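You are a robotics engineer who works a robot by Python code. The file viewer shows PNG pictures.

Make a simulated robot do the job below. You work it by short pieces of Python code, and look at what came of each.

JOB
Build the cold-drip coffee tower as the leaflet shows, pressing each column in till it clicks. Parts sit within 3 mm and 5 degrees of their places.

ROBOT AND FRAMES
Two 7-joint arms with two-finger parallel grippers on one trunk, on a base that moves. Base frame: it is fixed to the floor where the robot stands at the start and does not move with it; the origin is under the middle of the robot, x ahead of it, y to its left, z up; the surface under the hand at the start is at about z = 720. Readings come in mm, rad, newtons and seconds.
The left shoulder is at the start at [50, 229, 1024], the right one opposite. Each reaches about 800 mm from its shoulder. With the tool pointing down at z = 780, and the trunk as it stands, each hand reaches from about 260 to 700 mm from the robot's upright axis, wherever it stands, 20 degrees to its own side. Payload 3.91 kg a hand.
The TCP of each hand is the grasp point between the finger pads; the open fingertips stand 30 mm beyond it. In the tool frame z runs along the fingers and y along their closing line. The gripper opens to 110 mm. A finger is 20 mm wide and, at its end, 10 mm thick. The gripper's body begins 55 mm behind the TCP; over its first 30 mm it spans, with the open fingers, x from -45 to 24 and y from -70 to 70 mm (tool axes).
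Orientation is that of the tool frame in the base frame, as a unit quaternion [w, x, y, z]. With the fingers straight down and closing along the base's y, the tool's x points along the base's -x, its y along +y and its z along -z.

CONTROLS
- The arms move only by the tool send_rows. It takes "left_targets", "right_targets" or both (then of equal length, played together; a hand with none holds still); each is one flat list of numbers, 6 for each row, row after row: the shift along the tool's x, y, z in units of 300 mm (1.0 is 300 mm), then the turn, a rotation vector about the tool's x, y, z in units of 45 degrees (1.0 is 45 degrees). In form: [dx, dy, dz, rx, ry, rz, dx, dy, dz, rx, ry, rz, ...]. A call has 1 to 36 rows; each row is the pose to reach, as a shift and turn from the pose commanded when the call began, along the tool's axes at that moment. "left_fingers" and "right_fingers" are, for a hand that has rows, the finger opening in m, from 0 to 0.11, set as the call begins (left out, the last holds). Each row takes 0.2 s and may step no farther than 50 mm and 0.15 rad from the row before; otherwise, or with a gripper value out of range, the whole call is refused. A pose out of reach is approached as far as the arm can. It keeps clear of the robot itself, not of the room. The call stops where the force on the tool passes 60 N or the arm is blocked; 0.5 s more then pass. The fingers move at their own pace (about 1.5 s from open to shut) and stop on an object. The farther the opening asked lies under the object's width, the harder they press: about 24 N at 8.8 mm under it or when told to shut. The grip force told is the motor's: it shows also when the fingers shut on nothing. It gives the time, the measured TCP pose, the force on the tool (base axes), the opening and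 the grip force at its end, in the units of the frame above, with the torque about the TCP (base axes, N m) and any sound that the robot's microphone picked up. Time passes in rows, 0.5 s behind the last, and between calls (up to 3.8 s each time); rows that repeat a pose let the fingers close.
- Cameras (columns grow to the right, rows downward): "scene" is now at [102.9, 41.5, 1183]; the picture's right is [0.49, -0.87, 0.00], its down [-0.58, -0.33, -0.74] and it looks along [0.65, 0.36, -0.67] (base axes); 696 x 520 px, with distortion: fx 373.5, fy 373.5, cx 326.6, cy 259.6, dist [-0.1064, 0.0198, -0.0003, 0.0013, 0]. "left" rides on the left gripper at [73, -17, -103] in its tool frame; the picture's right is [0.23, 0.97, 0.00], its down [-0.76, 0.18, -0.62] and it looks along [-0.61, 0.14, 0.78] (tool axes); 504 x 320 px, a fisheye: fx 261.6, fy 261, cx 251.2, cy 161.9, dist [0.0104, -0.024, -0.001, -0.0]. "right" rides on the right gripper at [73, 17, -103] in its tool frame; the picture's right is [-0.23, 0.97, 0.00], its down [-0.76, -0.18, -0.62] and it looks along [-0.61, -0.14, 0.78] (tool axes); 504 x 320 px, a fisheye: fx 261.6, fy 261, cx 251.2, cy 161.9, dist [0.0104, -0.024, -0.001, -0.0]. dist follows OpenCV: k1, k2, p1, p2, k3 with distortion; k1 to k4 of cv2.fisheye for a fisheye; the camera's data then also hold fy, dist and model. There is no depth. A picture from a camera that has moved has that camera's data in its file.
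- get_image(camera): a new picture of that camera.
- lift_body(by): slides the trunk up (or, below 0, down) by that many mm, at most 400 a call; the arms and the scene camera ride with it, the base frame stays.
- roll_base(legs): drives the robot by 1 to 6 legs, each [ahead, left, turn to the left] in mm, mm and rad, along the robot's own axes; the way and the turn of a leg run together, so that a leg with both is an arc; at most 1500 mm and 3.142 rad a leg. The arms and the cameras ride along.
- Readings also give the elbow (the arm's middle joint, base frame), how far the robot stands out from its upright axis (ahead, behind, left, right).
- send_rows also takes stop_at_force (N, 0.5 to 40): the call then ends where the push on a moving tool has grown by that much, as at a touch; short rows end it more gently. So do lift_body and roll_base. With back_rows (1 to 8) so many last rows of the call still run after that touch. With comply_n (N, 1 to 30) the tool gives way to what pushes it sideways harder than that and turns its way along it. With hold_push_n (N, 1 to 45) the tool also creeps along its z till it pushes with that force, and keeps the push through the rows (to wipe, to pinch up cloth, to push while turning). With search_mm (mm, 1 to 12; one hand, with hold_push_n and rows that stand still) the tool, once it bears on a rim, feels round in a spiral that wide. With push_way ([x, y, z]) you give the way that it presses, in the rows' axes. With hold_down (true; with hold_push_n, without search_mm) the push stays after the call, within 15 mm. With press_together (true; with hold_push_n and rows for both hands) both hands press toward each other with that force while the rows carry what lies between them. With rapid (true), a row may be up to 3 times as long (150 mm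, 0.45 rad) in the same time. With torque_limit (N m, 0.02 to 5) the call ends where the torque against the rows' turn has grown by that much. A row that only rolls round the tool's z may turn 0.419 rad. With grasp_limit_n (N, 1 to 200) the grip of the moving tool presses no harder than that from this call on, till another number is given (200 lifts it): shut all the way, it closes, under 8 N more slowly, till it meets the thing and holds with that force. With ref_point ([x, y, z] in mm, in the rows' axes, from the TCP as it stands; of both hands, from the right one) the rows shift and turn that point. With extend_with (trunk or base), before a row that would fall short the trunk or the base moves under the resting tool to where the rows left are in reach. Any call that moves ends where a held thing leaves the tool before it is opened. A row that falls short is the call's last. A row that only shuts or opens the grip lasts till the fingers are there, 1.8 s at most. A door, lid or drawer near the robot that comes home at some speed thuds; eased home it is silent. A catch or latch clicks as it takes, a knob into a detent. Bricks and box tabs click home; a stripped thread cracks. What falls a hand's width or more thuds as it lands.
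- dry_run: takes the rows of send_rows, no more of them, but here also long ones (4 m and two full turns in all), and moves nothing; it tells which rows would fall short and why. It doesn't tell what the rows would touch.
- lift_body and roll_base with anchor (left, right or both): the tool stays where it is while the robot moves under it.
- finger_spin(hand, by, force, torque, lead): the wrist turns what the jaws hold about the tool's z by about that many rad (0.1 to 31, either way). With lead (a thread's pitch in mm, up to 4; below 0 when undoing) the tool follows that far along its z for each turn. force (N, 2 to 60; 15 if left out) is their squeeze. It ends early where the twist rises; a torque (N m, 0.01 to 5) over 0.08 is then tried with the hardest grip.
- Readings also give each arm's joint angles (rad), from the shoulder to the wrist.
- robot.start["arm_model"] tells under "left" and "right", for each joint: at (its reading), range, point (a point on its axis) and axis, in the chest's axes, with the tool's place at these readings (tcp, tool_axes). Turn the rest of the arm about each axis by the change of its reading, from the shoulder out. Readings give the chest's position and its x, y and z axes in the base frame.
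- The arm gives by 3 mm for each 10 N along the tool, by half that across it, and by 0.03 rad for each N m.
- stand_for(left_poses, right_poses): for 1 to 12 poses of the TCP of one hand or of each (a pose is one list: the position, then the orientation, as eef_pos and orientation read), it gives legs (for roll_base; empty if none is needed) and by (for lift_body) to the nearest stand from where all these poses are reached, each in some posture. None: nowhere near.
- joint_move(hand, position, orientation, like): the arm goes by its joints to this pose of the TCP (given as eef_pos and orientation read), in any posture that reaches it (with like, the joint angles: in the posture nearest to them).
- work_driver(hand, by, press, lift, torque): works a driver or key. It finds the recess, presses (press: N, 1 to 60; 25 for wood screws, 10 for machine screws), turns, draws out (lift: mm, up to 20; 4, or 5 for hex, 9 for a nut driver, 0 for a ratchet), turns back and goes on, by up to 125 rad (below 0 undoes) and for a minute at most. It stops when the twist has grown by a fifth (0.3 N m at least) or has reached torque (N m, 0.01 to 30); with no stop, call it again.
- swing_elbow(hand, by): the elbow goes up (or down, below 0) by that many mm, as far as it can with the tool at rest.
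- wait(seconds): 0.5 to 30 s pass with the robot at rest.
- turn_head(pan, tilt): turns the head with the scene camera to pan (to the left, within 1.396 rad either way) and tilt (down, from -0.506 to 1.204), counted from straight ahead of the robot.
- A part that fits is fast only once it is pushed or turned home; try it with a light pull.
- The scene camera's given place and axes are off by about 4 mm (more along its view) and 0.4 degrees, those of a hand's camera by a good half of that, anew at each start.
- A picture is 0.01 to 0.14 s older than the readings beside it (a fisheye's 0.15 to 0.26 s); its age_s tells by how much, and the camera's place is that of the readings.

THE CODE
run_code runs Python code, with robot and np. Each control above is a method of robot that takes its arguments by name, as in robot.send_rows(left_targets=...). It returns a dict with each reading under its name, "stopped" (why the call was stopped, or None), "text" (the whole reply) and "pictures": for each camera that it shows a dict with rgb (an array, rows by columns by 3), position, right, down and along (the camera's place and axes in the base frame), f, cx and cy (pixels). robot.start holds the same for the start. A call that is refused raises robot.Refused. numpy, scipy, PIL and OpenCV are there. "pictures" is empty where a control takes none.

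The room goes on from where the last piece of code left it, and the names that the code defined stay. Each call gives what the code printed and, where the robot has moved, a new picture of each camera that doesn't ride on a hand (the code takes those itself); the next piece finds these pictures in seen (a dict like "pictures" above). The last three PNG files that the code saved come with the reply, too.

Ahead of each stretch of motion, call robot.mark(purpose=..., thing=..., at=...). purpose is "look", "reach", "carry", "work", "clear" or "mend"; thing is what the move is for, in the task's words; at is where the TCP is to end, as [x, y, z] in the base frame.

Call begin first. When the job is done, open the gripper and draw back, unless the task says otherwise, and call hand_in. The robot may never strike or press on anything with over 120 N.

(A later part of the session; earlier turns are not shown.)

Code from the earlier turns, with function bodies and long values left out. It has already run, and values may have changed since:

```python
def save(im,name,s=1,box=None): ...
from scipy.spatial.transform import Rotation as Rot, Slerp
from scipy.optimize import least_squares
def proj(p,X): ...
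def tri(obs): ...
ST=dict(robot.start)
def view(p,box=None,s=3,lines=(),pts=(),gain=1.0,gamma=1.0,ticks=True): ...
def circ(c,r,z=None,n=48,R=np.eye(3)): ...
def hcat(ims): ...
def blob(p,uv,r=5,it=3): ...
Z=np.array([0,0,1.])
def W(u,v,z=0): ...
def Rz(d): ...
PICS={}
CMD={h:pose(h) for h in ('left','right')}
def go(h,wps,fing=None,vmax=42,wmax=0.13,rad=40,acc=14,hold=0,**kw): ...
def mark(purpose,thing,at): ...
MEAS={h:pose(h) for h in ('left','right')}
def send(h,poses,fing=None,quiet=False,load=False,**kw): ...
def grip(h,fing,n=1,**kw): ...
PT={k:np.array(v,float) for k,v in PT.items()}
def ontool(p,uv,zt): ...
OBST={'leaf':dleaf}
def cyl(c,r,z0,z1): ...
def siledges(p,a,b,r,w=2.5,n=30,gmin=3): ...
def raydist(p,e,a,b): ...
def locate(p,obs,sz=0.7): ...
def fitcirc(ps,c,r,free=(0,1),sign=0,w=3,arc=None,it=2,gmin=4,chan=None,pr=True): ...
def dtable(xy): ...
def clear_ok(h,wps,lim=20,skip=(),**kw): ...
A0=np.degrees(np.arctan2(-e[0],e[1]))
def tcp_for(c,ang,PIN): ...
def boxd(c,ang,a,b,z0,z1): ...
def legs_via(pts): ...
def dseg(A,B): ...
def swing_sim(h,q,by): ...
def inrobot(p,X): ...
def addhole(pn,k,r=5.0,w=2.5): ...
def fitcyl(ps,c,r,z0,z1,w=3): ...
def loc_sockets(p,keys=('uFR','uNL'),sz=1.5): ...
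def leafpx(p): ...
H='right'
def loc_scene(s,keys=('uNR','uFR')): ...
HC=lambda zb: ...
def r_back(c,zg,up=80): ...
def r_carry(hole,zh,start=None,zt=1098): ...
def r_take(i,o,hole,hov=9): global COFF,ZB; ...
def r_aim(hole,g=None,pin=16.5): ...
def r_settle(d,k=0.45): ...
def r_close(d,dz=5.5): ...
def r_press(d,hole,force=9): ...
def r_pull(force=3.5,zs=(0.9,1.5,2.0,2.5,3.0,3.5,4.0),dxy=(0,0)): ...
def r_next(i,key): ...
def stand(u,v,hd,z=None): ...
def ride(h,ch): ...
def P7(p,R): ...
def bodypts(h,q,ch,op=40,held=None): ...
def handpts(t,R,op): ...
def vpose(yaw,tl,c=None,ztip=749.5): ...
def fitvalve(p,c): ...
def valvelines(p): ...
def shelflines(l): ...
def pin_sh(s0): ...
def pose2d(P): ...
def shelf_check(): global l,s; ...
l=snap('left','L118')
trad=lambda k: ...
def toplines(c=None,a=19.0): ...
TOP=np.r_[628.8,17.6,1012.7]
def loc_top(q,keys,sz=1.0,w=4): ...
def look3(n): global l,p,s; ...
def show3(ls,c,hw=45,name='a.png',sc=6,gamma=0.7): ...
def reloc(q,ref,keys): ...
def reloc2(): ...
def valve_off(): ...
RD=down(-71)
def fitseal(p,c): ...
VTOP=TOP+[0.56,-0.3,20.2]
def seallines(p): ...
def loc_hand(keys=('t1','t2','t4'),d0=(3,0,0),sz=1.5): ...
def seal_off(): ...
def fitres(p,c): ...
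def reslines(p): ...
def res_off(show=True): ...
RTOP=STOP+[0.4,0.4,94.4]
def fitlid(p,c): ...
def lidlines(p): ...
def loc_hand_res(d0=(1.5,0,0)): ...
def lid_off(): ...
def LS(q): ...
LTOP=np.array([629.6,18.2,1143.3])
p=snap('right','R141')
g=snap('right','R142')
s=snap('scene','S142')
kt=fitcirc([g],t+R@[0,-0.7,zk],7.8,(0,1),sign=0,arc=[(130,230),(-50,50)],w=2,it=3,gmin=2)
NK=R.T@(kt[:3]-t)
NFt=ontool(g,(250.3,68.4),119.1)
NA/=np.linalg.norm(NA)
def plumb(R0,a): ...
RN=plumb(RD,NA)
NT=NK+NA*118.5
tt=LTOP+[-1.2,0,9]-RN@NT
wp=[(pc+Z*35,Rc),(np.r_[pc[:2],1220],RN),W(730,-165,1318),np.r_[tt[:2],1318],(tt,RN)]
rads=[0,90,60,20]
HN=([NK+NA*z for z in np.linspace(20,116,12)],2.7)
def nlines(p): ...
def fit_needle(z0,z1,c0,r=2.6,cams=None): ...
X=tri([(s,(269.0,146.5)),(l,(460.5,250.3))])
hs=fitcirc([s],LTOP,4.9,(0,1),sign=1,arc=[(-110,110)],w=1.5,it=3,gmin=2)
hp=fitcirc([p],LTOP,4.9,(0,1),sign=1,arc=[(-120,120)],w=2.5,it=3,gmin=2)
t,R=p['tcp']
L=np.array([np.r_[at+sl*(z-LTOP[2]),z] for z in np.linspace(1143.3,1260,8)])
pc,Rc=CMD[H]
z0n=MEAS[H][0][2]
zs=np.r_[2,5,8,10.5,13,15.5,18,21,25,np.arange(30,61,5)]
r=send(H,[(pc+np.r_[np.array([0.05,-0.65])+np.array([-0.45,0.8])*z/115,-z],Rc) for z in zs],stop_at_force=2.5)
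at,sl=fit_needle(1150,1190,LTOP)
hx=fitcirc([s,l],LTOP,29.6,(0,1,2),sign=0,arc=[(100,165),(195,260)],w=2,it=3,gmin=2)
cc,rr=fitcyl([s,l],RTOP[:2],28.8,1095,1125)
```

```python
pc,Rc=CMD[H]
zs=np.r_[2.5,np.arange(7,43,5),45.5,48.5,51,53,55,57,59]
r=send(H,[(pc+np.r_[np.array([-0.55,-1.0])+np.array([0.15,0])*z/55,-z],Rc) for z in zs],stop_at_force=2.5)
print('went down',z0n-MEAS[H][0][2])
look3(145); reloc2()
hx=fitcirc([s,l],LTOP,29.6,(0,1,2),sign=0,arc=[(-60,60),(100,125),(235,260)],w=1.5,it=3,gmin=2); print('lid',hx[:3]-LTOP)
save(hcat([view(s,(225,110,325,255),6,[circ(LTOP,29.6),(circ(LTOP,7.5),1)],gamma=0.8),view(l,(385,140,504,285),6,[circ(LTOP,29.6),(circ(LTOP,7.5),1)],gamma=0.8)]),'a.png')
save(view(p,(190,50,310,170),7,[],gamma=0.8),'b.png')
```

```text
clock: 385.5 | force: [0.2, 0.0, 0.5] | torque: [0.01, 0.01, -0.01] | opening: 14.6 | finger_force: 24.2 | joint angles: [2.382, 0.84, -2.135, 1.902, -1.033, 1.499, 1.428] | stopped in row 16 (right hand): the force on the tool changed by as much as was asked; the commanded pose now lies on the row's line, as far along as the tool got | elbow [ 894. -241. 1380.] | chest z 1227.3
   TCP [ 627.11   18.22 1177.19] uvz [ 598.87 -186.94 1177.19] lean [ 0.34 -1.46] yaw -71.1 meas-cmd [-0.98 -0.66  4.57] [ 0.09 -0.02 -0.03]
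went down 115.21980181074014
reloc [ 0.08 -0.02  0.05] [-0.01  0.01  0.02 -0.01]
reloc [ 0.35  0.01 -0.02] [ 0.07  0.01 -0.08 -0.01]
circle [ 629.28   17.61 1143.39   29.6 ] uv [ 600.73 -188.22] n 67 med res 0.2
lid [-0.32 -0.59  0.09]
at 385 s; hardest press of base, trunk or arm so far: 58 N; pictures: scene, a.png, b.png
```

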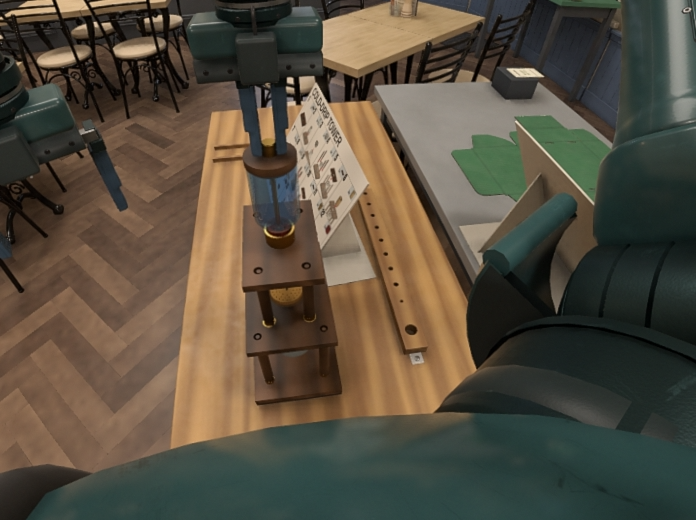

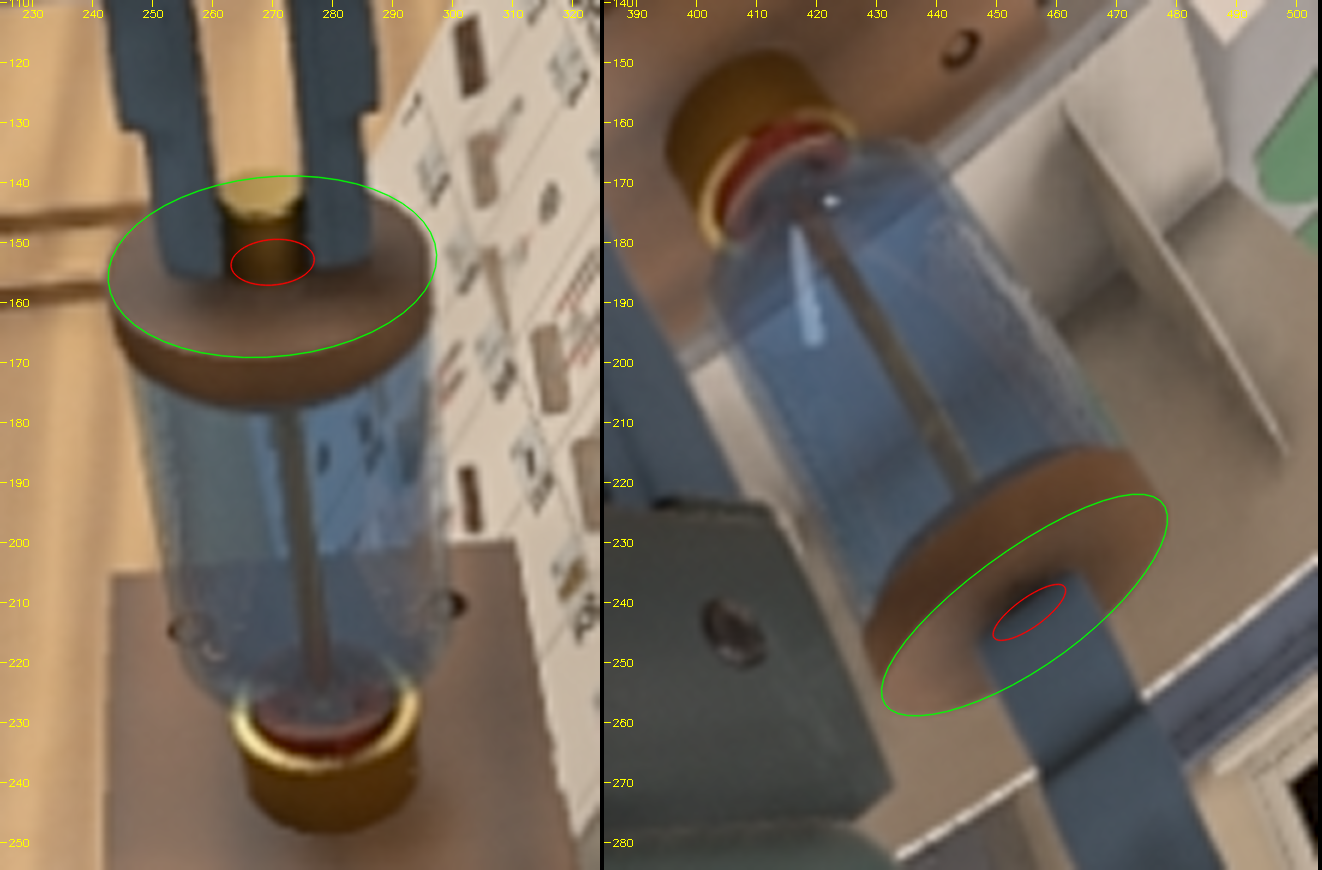

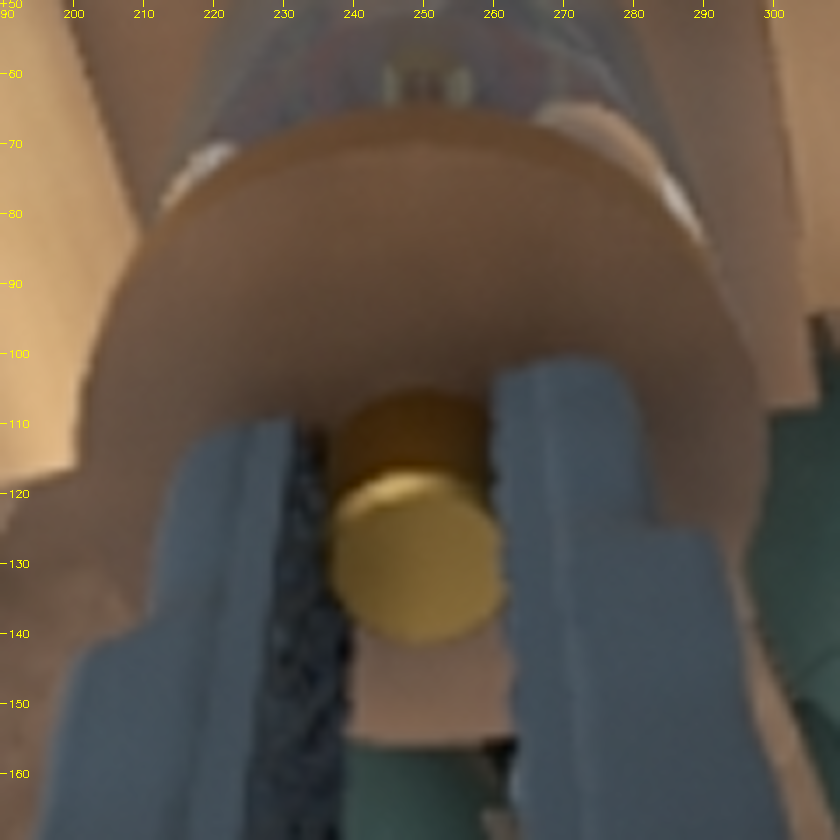

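```python
OBST['nknob']=cyl(LTOP,7.5,1143,1158)
pc,Rc=CMD[H]
wp=[(pc+Z*25,Rc),pc+Z*50,(W(800,-165,1215),RD)]
assert clear_ok(H,wp,8,skip=('fing-reserv','fing-nknob'),op=50,rad=[0,22])
mark('clear','needle',W(800,-165,1215))
grip(H,50); assert ST['right_opening']>44
r=go(H,wp,rad=[0,22],hold=1,acc=11); assert not r['stopped']
look3(146); reloc2()
save(hcat([view(s,(215,120,365,415),4,[],gamma=0.75),view(l,(320,20,504,315),4,[],gamma=0.75)]),'a.png')
save(view(p,None,2.5,[],gamma=0.75),'b.png')
```

```text
dry 9 every row is in reach
   clearance [('body-nknob', (82, 0)), ('body-reserv', (96, 0)), ('neck-nknob', (106, 0)), ('fing-valve', (112, 0))] joint margin [0.26 1.12 0.39 0.54 1.63 0.   1.57]
clock: 386.2 | force: [-0.5, 0.7, 0.0] | mean force: [0.0, 0.05, 0.47] | torque: [-0.02, 0.0, 0.02] | opening: 49.6 | finger_force: 0.1 | joint angles: [2.384, 0.84, -2.135, 1.902, -1.033, 1.499, 1.428] | elbow [ 894. -241. 1380.] | chest z 1227.3
   TCP [ 627.11   18.22 1177.19] uvz [ 598.88 -186.94 1177.19] lean [ 0.34 -1.46] yaw -71.1 meas-cmd [ 0.01  0.01 -0.  ] [ 0.01 -0.    0.  ]
clock: 388.7 | force: [0.4, -0.3, -0.5] | torque: [-0.01, 0.02, -0.02] | opening: 49.6 | finger_force: 0.0 | joint angles: [2.646, 1.45, -2.108, 1.972, -1.237, 2.009, 1.101] | elbow [1033. -303. 1270.] | chest z 1227.7
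   TCP [ 810.82  105.07 1214.71] uvz [ 800.85 -164.63 1214.71] lean [-0.03  0.06] yaw -71.1 meas-cmd [ 0.69  0.62 -0.29] [ 0.06  0.03 -0.08]
reloc [ 0.05 -0.05 -0.  ] [-0.    0.04  0.   -0.04]
reloc [0.43 0.1  0.11] [ 0.06  0.   -0.06  0.  ]
at 389 s; hardest press of base, trunk or arm so far: 58 N; pictures: scene, a.png, b.png
```

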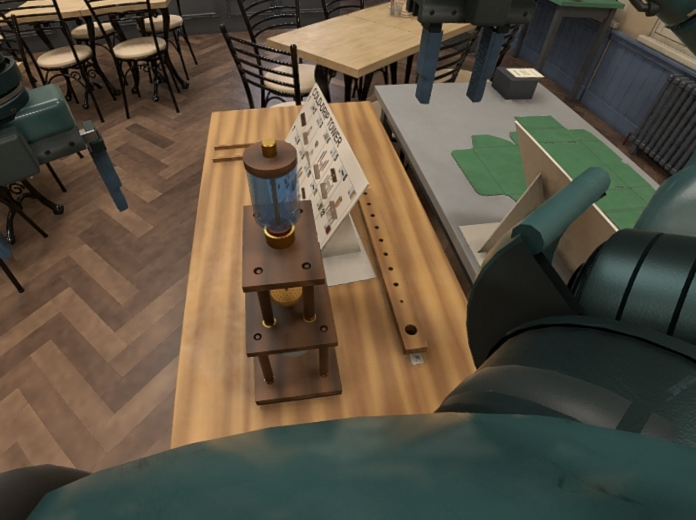

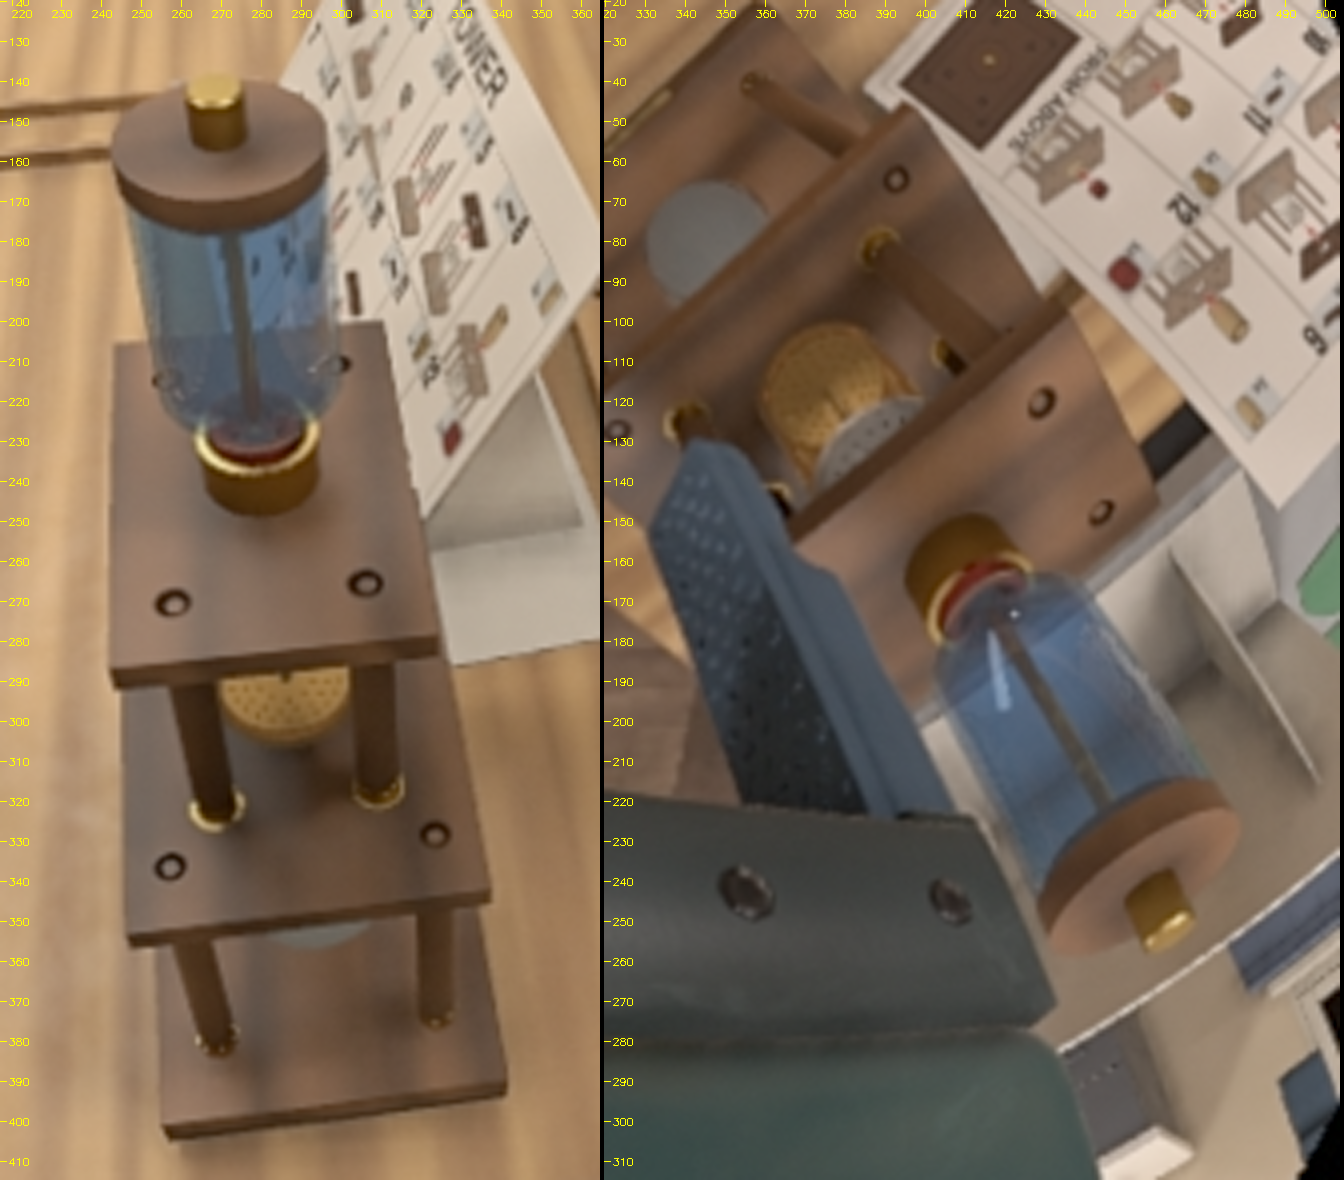

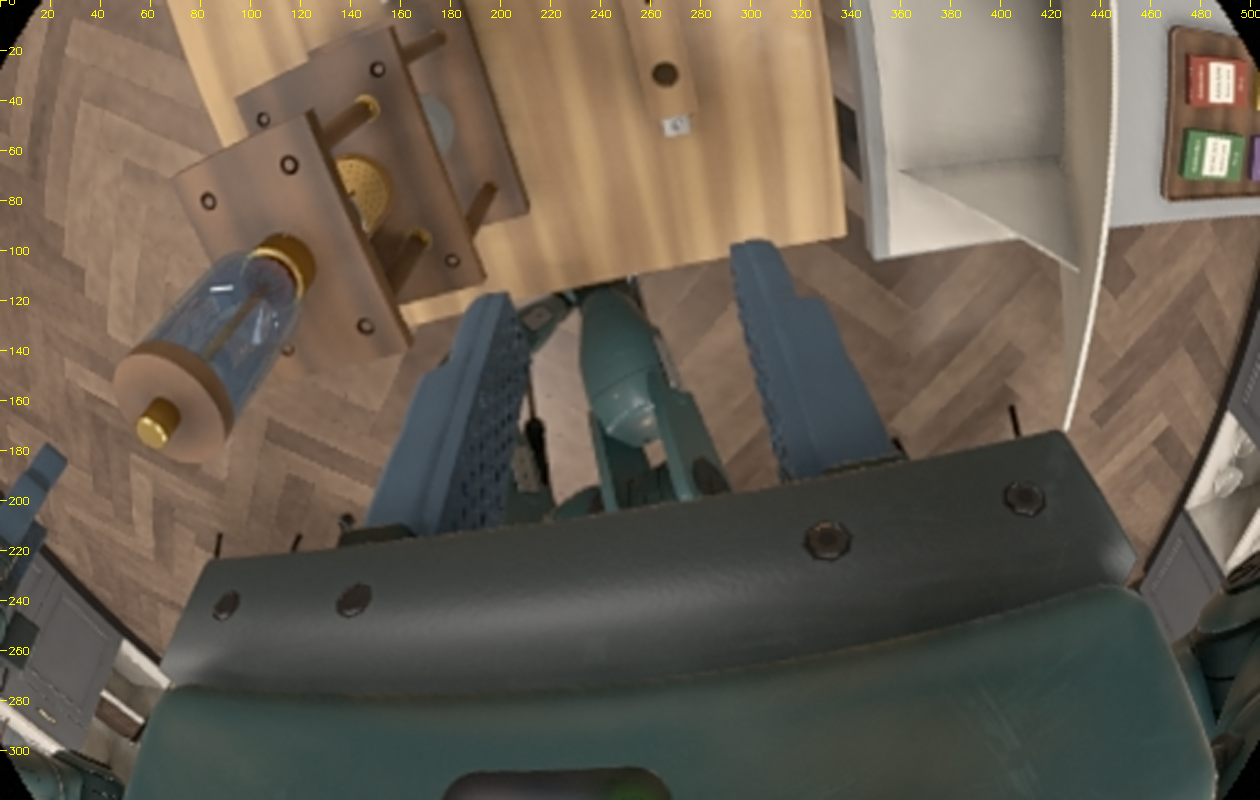

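```python
BC=np.mean([PT[k] for k in ('bNL','bNR','bFR','bFL')],0); print('base centre',BC)
def rep(n,x): print('%-10s'%n,np.round(x[:2]-BC[:2],1),'z',round(float(x[2]),1) if len(x)>2 else '')
rep('top shelf',TOP)
rep('valve',fitcirc([s,l],VTOP,19.1,(0,1),sign=-1,arc=(-75,75),w=1.5,it=3,pr=False)[:3])
cc,rr=fitcyl([s,l],RTOP[:2],28.8,1062,1092); rep('res foot',cc)
cc,rr=fitcyl([s,l],RTOP[:2],28.8,1095,1120); rep('res top',cc)
rep('lid',fitcirc([s,l],LTOP,29.6,(0,1,2),sign=0,arc=[(-60,60),(100,150),(210,260)],w=1.5,it=3,gmin=2,pr=False)[:3])
rep('knob',fitcirc([s,l],LTOP+Z*14,7.2,(0,1,2),sign=0,w=1.8,it=3,gmin=2,pr=False)[:3])
fit_needle(1055,1105,LTOP)
rep('filter',fitcirc([s,l],np.r_[629.8,16.3,902],25.2,(0,1,2),sign=-1,arc=(-65,65),w=2,it=3,gmin=1.5,pr=False)[:3])
rep('shower',fitcirc([l],np.r_[629.8,16.8,960],29.45,(0,1),sign=-1,chan=(0,0,1),arc=(-55,55),w=2.5,it=3,gmin=1.5,pr=False)[:3])
ls=[np.linspace(BC,np.r_[BC[:2],1165],12)]+[(circ(PT[k],7.5),2) for k in ('bNL','bNR','bFR','bFL')]
q=PICS['R116']; uv=proj(q,np.r_[BC[:2],830])
save(hcat([view(q,(uv[0]-60,uv[1]-60,uv[0]+50,uv[1]+50),7,ls,gamma=0.7),view(s,(215,70,385,415),3,ls+[(np.linspace(W(754,-49,983),W(716,370,983),10),1)],gamma=0.75)]),'a.png')
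print(ST['left_opening'],ST['right_opening'],ST['hardest press of base, trunk or arm so far'])
```

```text
base centre [628.95  17.46 744.22]
top shelf  [-0.2  0.1] z 1012.7
valve      [ 0.4 -0.3] z 1032.9
cyl [629.29  18.3 ] 28.94530622234761 0.11021337280105853 111
res foot   [0.3 0.8] z 
cyl [629.07  18.4 ] 28.79563334093444 0.18107158104974444 108
res top    [0.1 0.9] z 
lid        [0.1 0.1] z 1143.5
knob       [-0.3  1.2] z 1157.2
needle at lid [-1.29 -1.1 ] lean deg [-0.45 -0.73] r 2.764816662090648 res 0.12844289630774508 157
filter     [ 0.2 -1.1] z 902.6
shower     [-2.1 -1.5] z 960.0
109.8 49.6 58 N
at 389 s; hardest press of base, trunk or arm so far: 58 N; pictures: a.png
```

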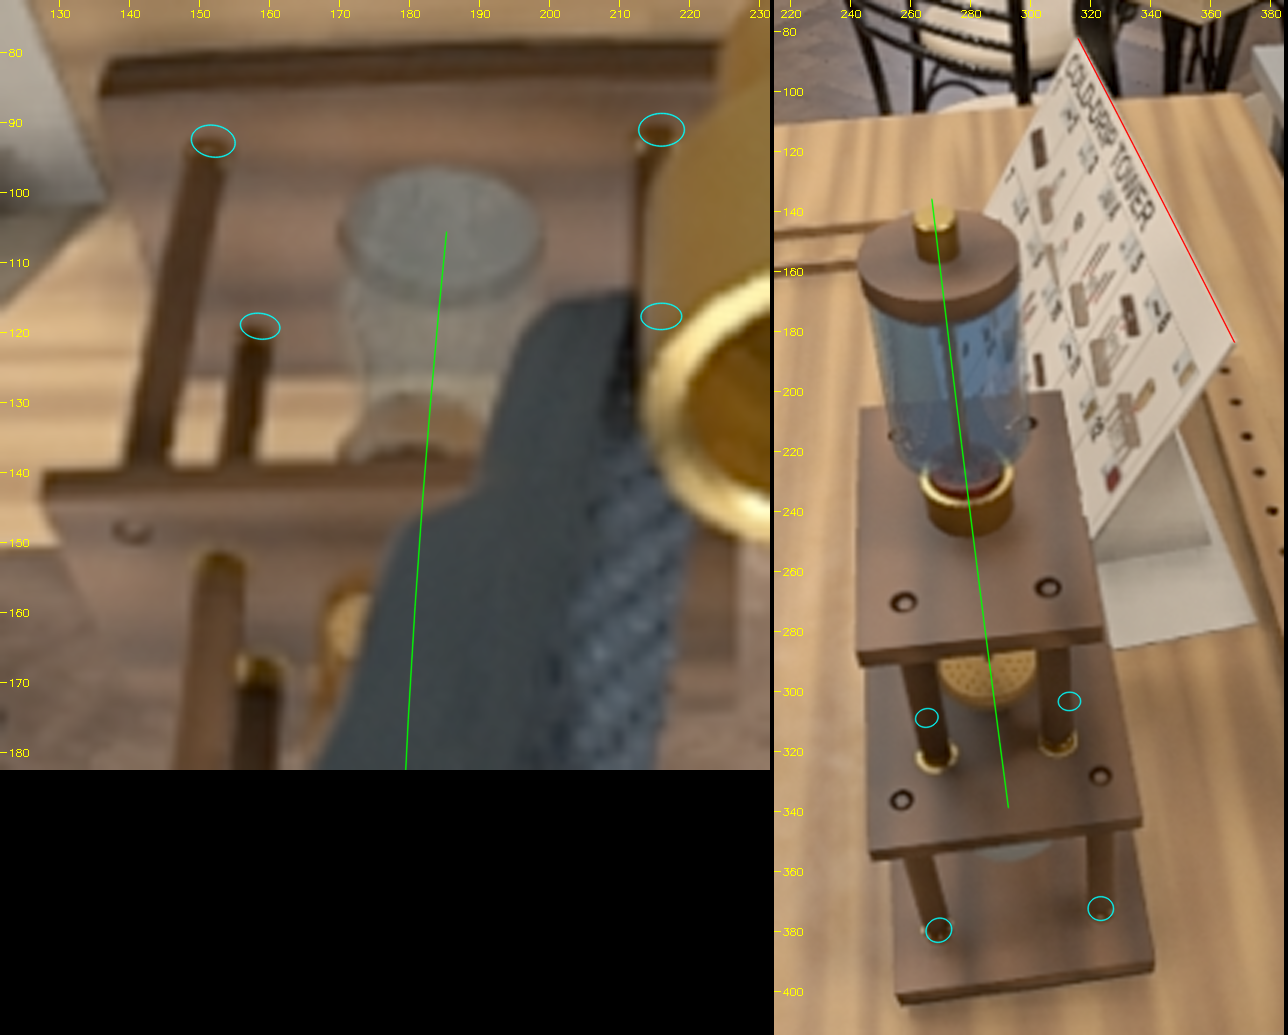

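```python
q=PICS['S113']; 
mhs=[np.r_[BC[:2]+Rz(A0)[:2,:2]@[48*a,75*b],896] for a,b in ((1,-1),(-1,-1),(1,1))]
locate(q,[(m,blob(q,proj(q,m),5)) for m in mhs],0.7)
rep('shower S113',fitcirc([q],np.r_[629.8,16.8,961],29.45,(0,1),sign=-1,w=2.5,it=3,pr=False)[:3])
for z in (958,960):
    for k in ('L118','L146'):
        rep('shower '+k,fitcirc([PICS[k]],np.r_[629.8,16.8,z],29.45,(0,1),sign=-1,chan=(0,0,1),arc=(-55,55),w=2.5,it=3,gmin=1.5,pr=False)[:3])
ls=[circ(np.r_[BC[:2],958.3],29.45),(circ(np.r_[BC[:2],902.6],25.2),2)]
save(hcat([view(PICS[k],(350,90,410,150),11,ls,gamma=0.7) for k in ('L118','L146')]),'a.png')
```

```text
locate dp [ 0.33 -2.33  0.09] res [ 0.12  0.15 -0.4  -0.46  0.19  0.16]
shower S113 [ 1.1 -0.9] z 961.0
shower L118 [ 0.9 -1.8] z 958.0
shower L146 [-0.6 -1.1] z 958.0
shower L118 [-0.7 -2.2] z 960.0
shower L146 [-2.1 -1.5] z 960.0
at 389 s; hardest press of base, trunk or arm so far: 58 N; pictures: a.png
```

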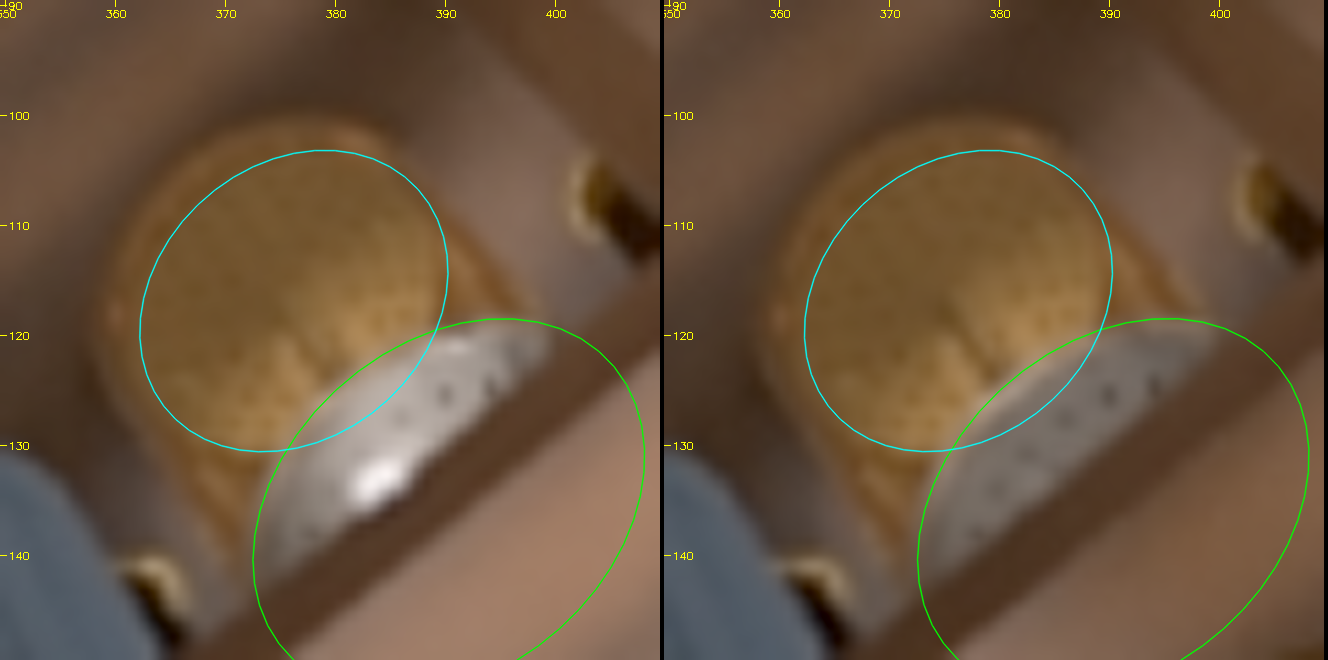

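Request:
hand_in()

```text
Handed in.
```

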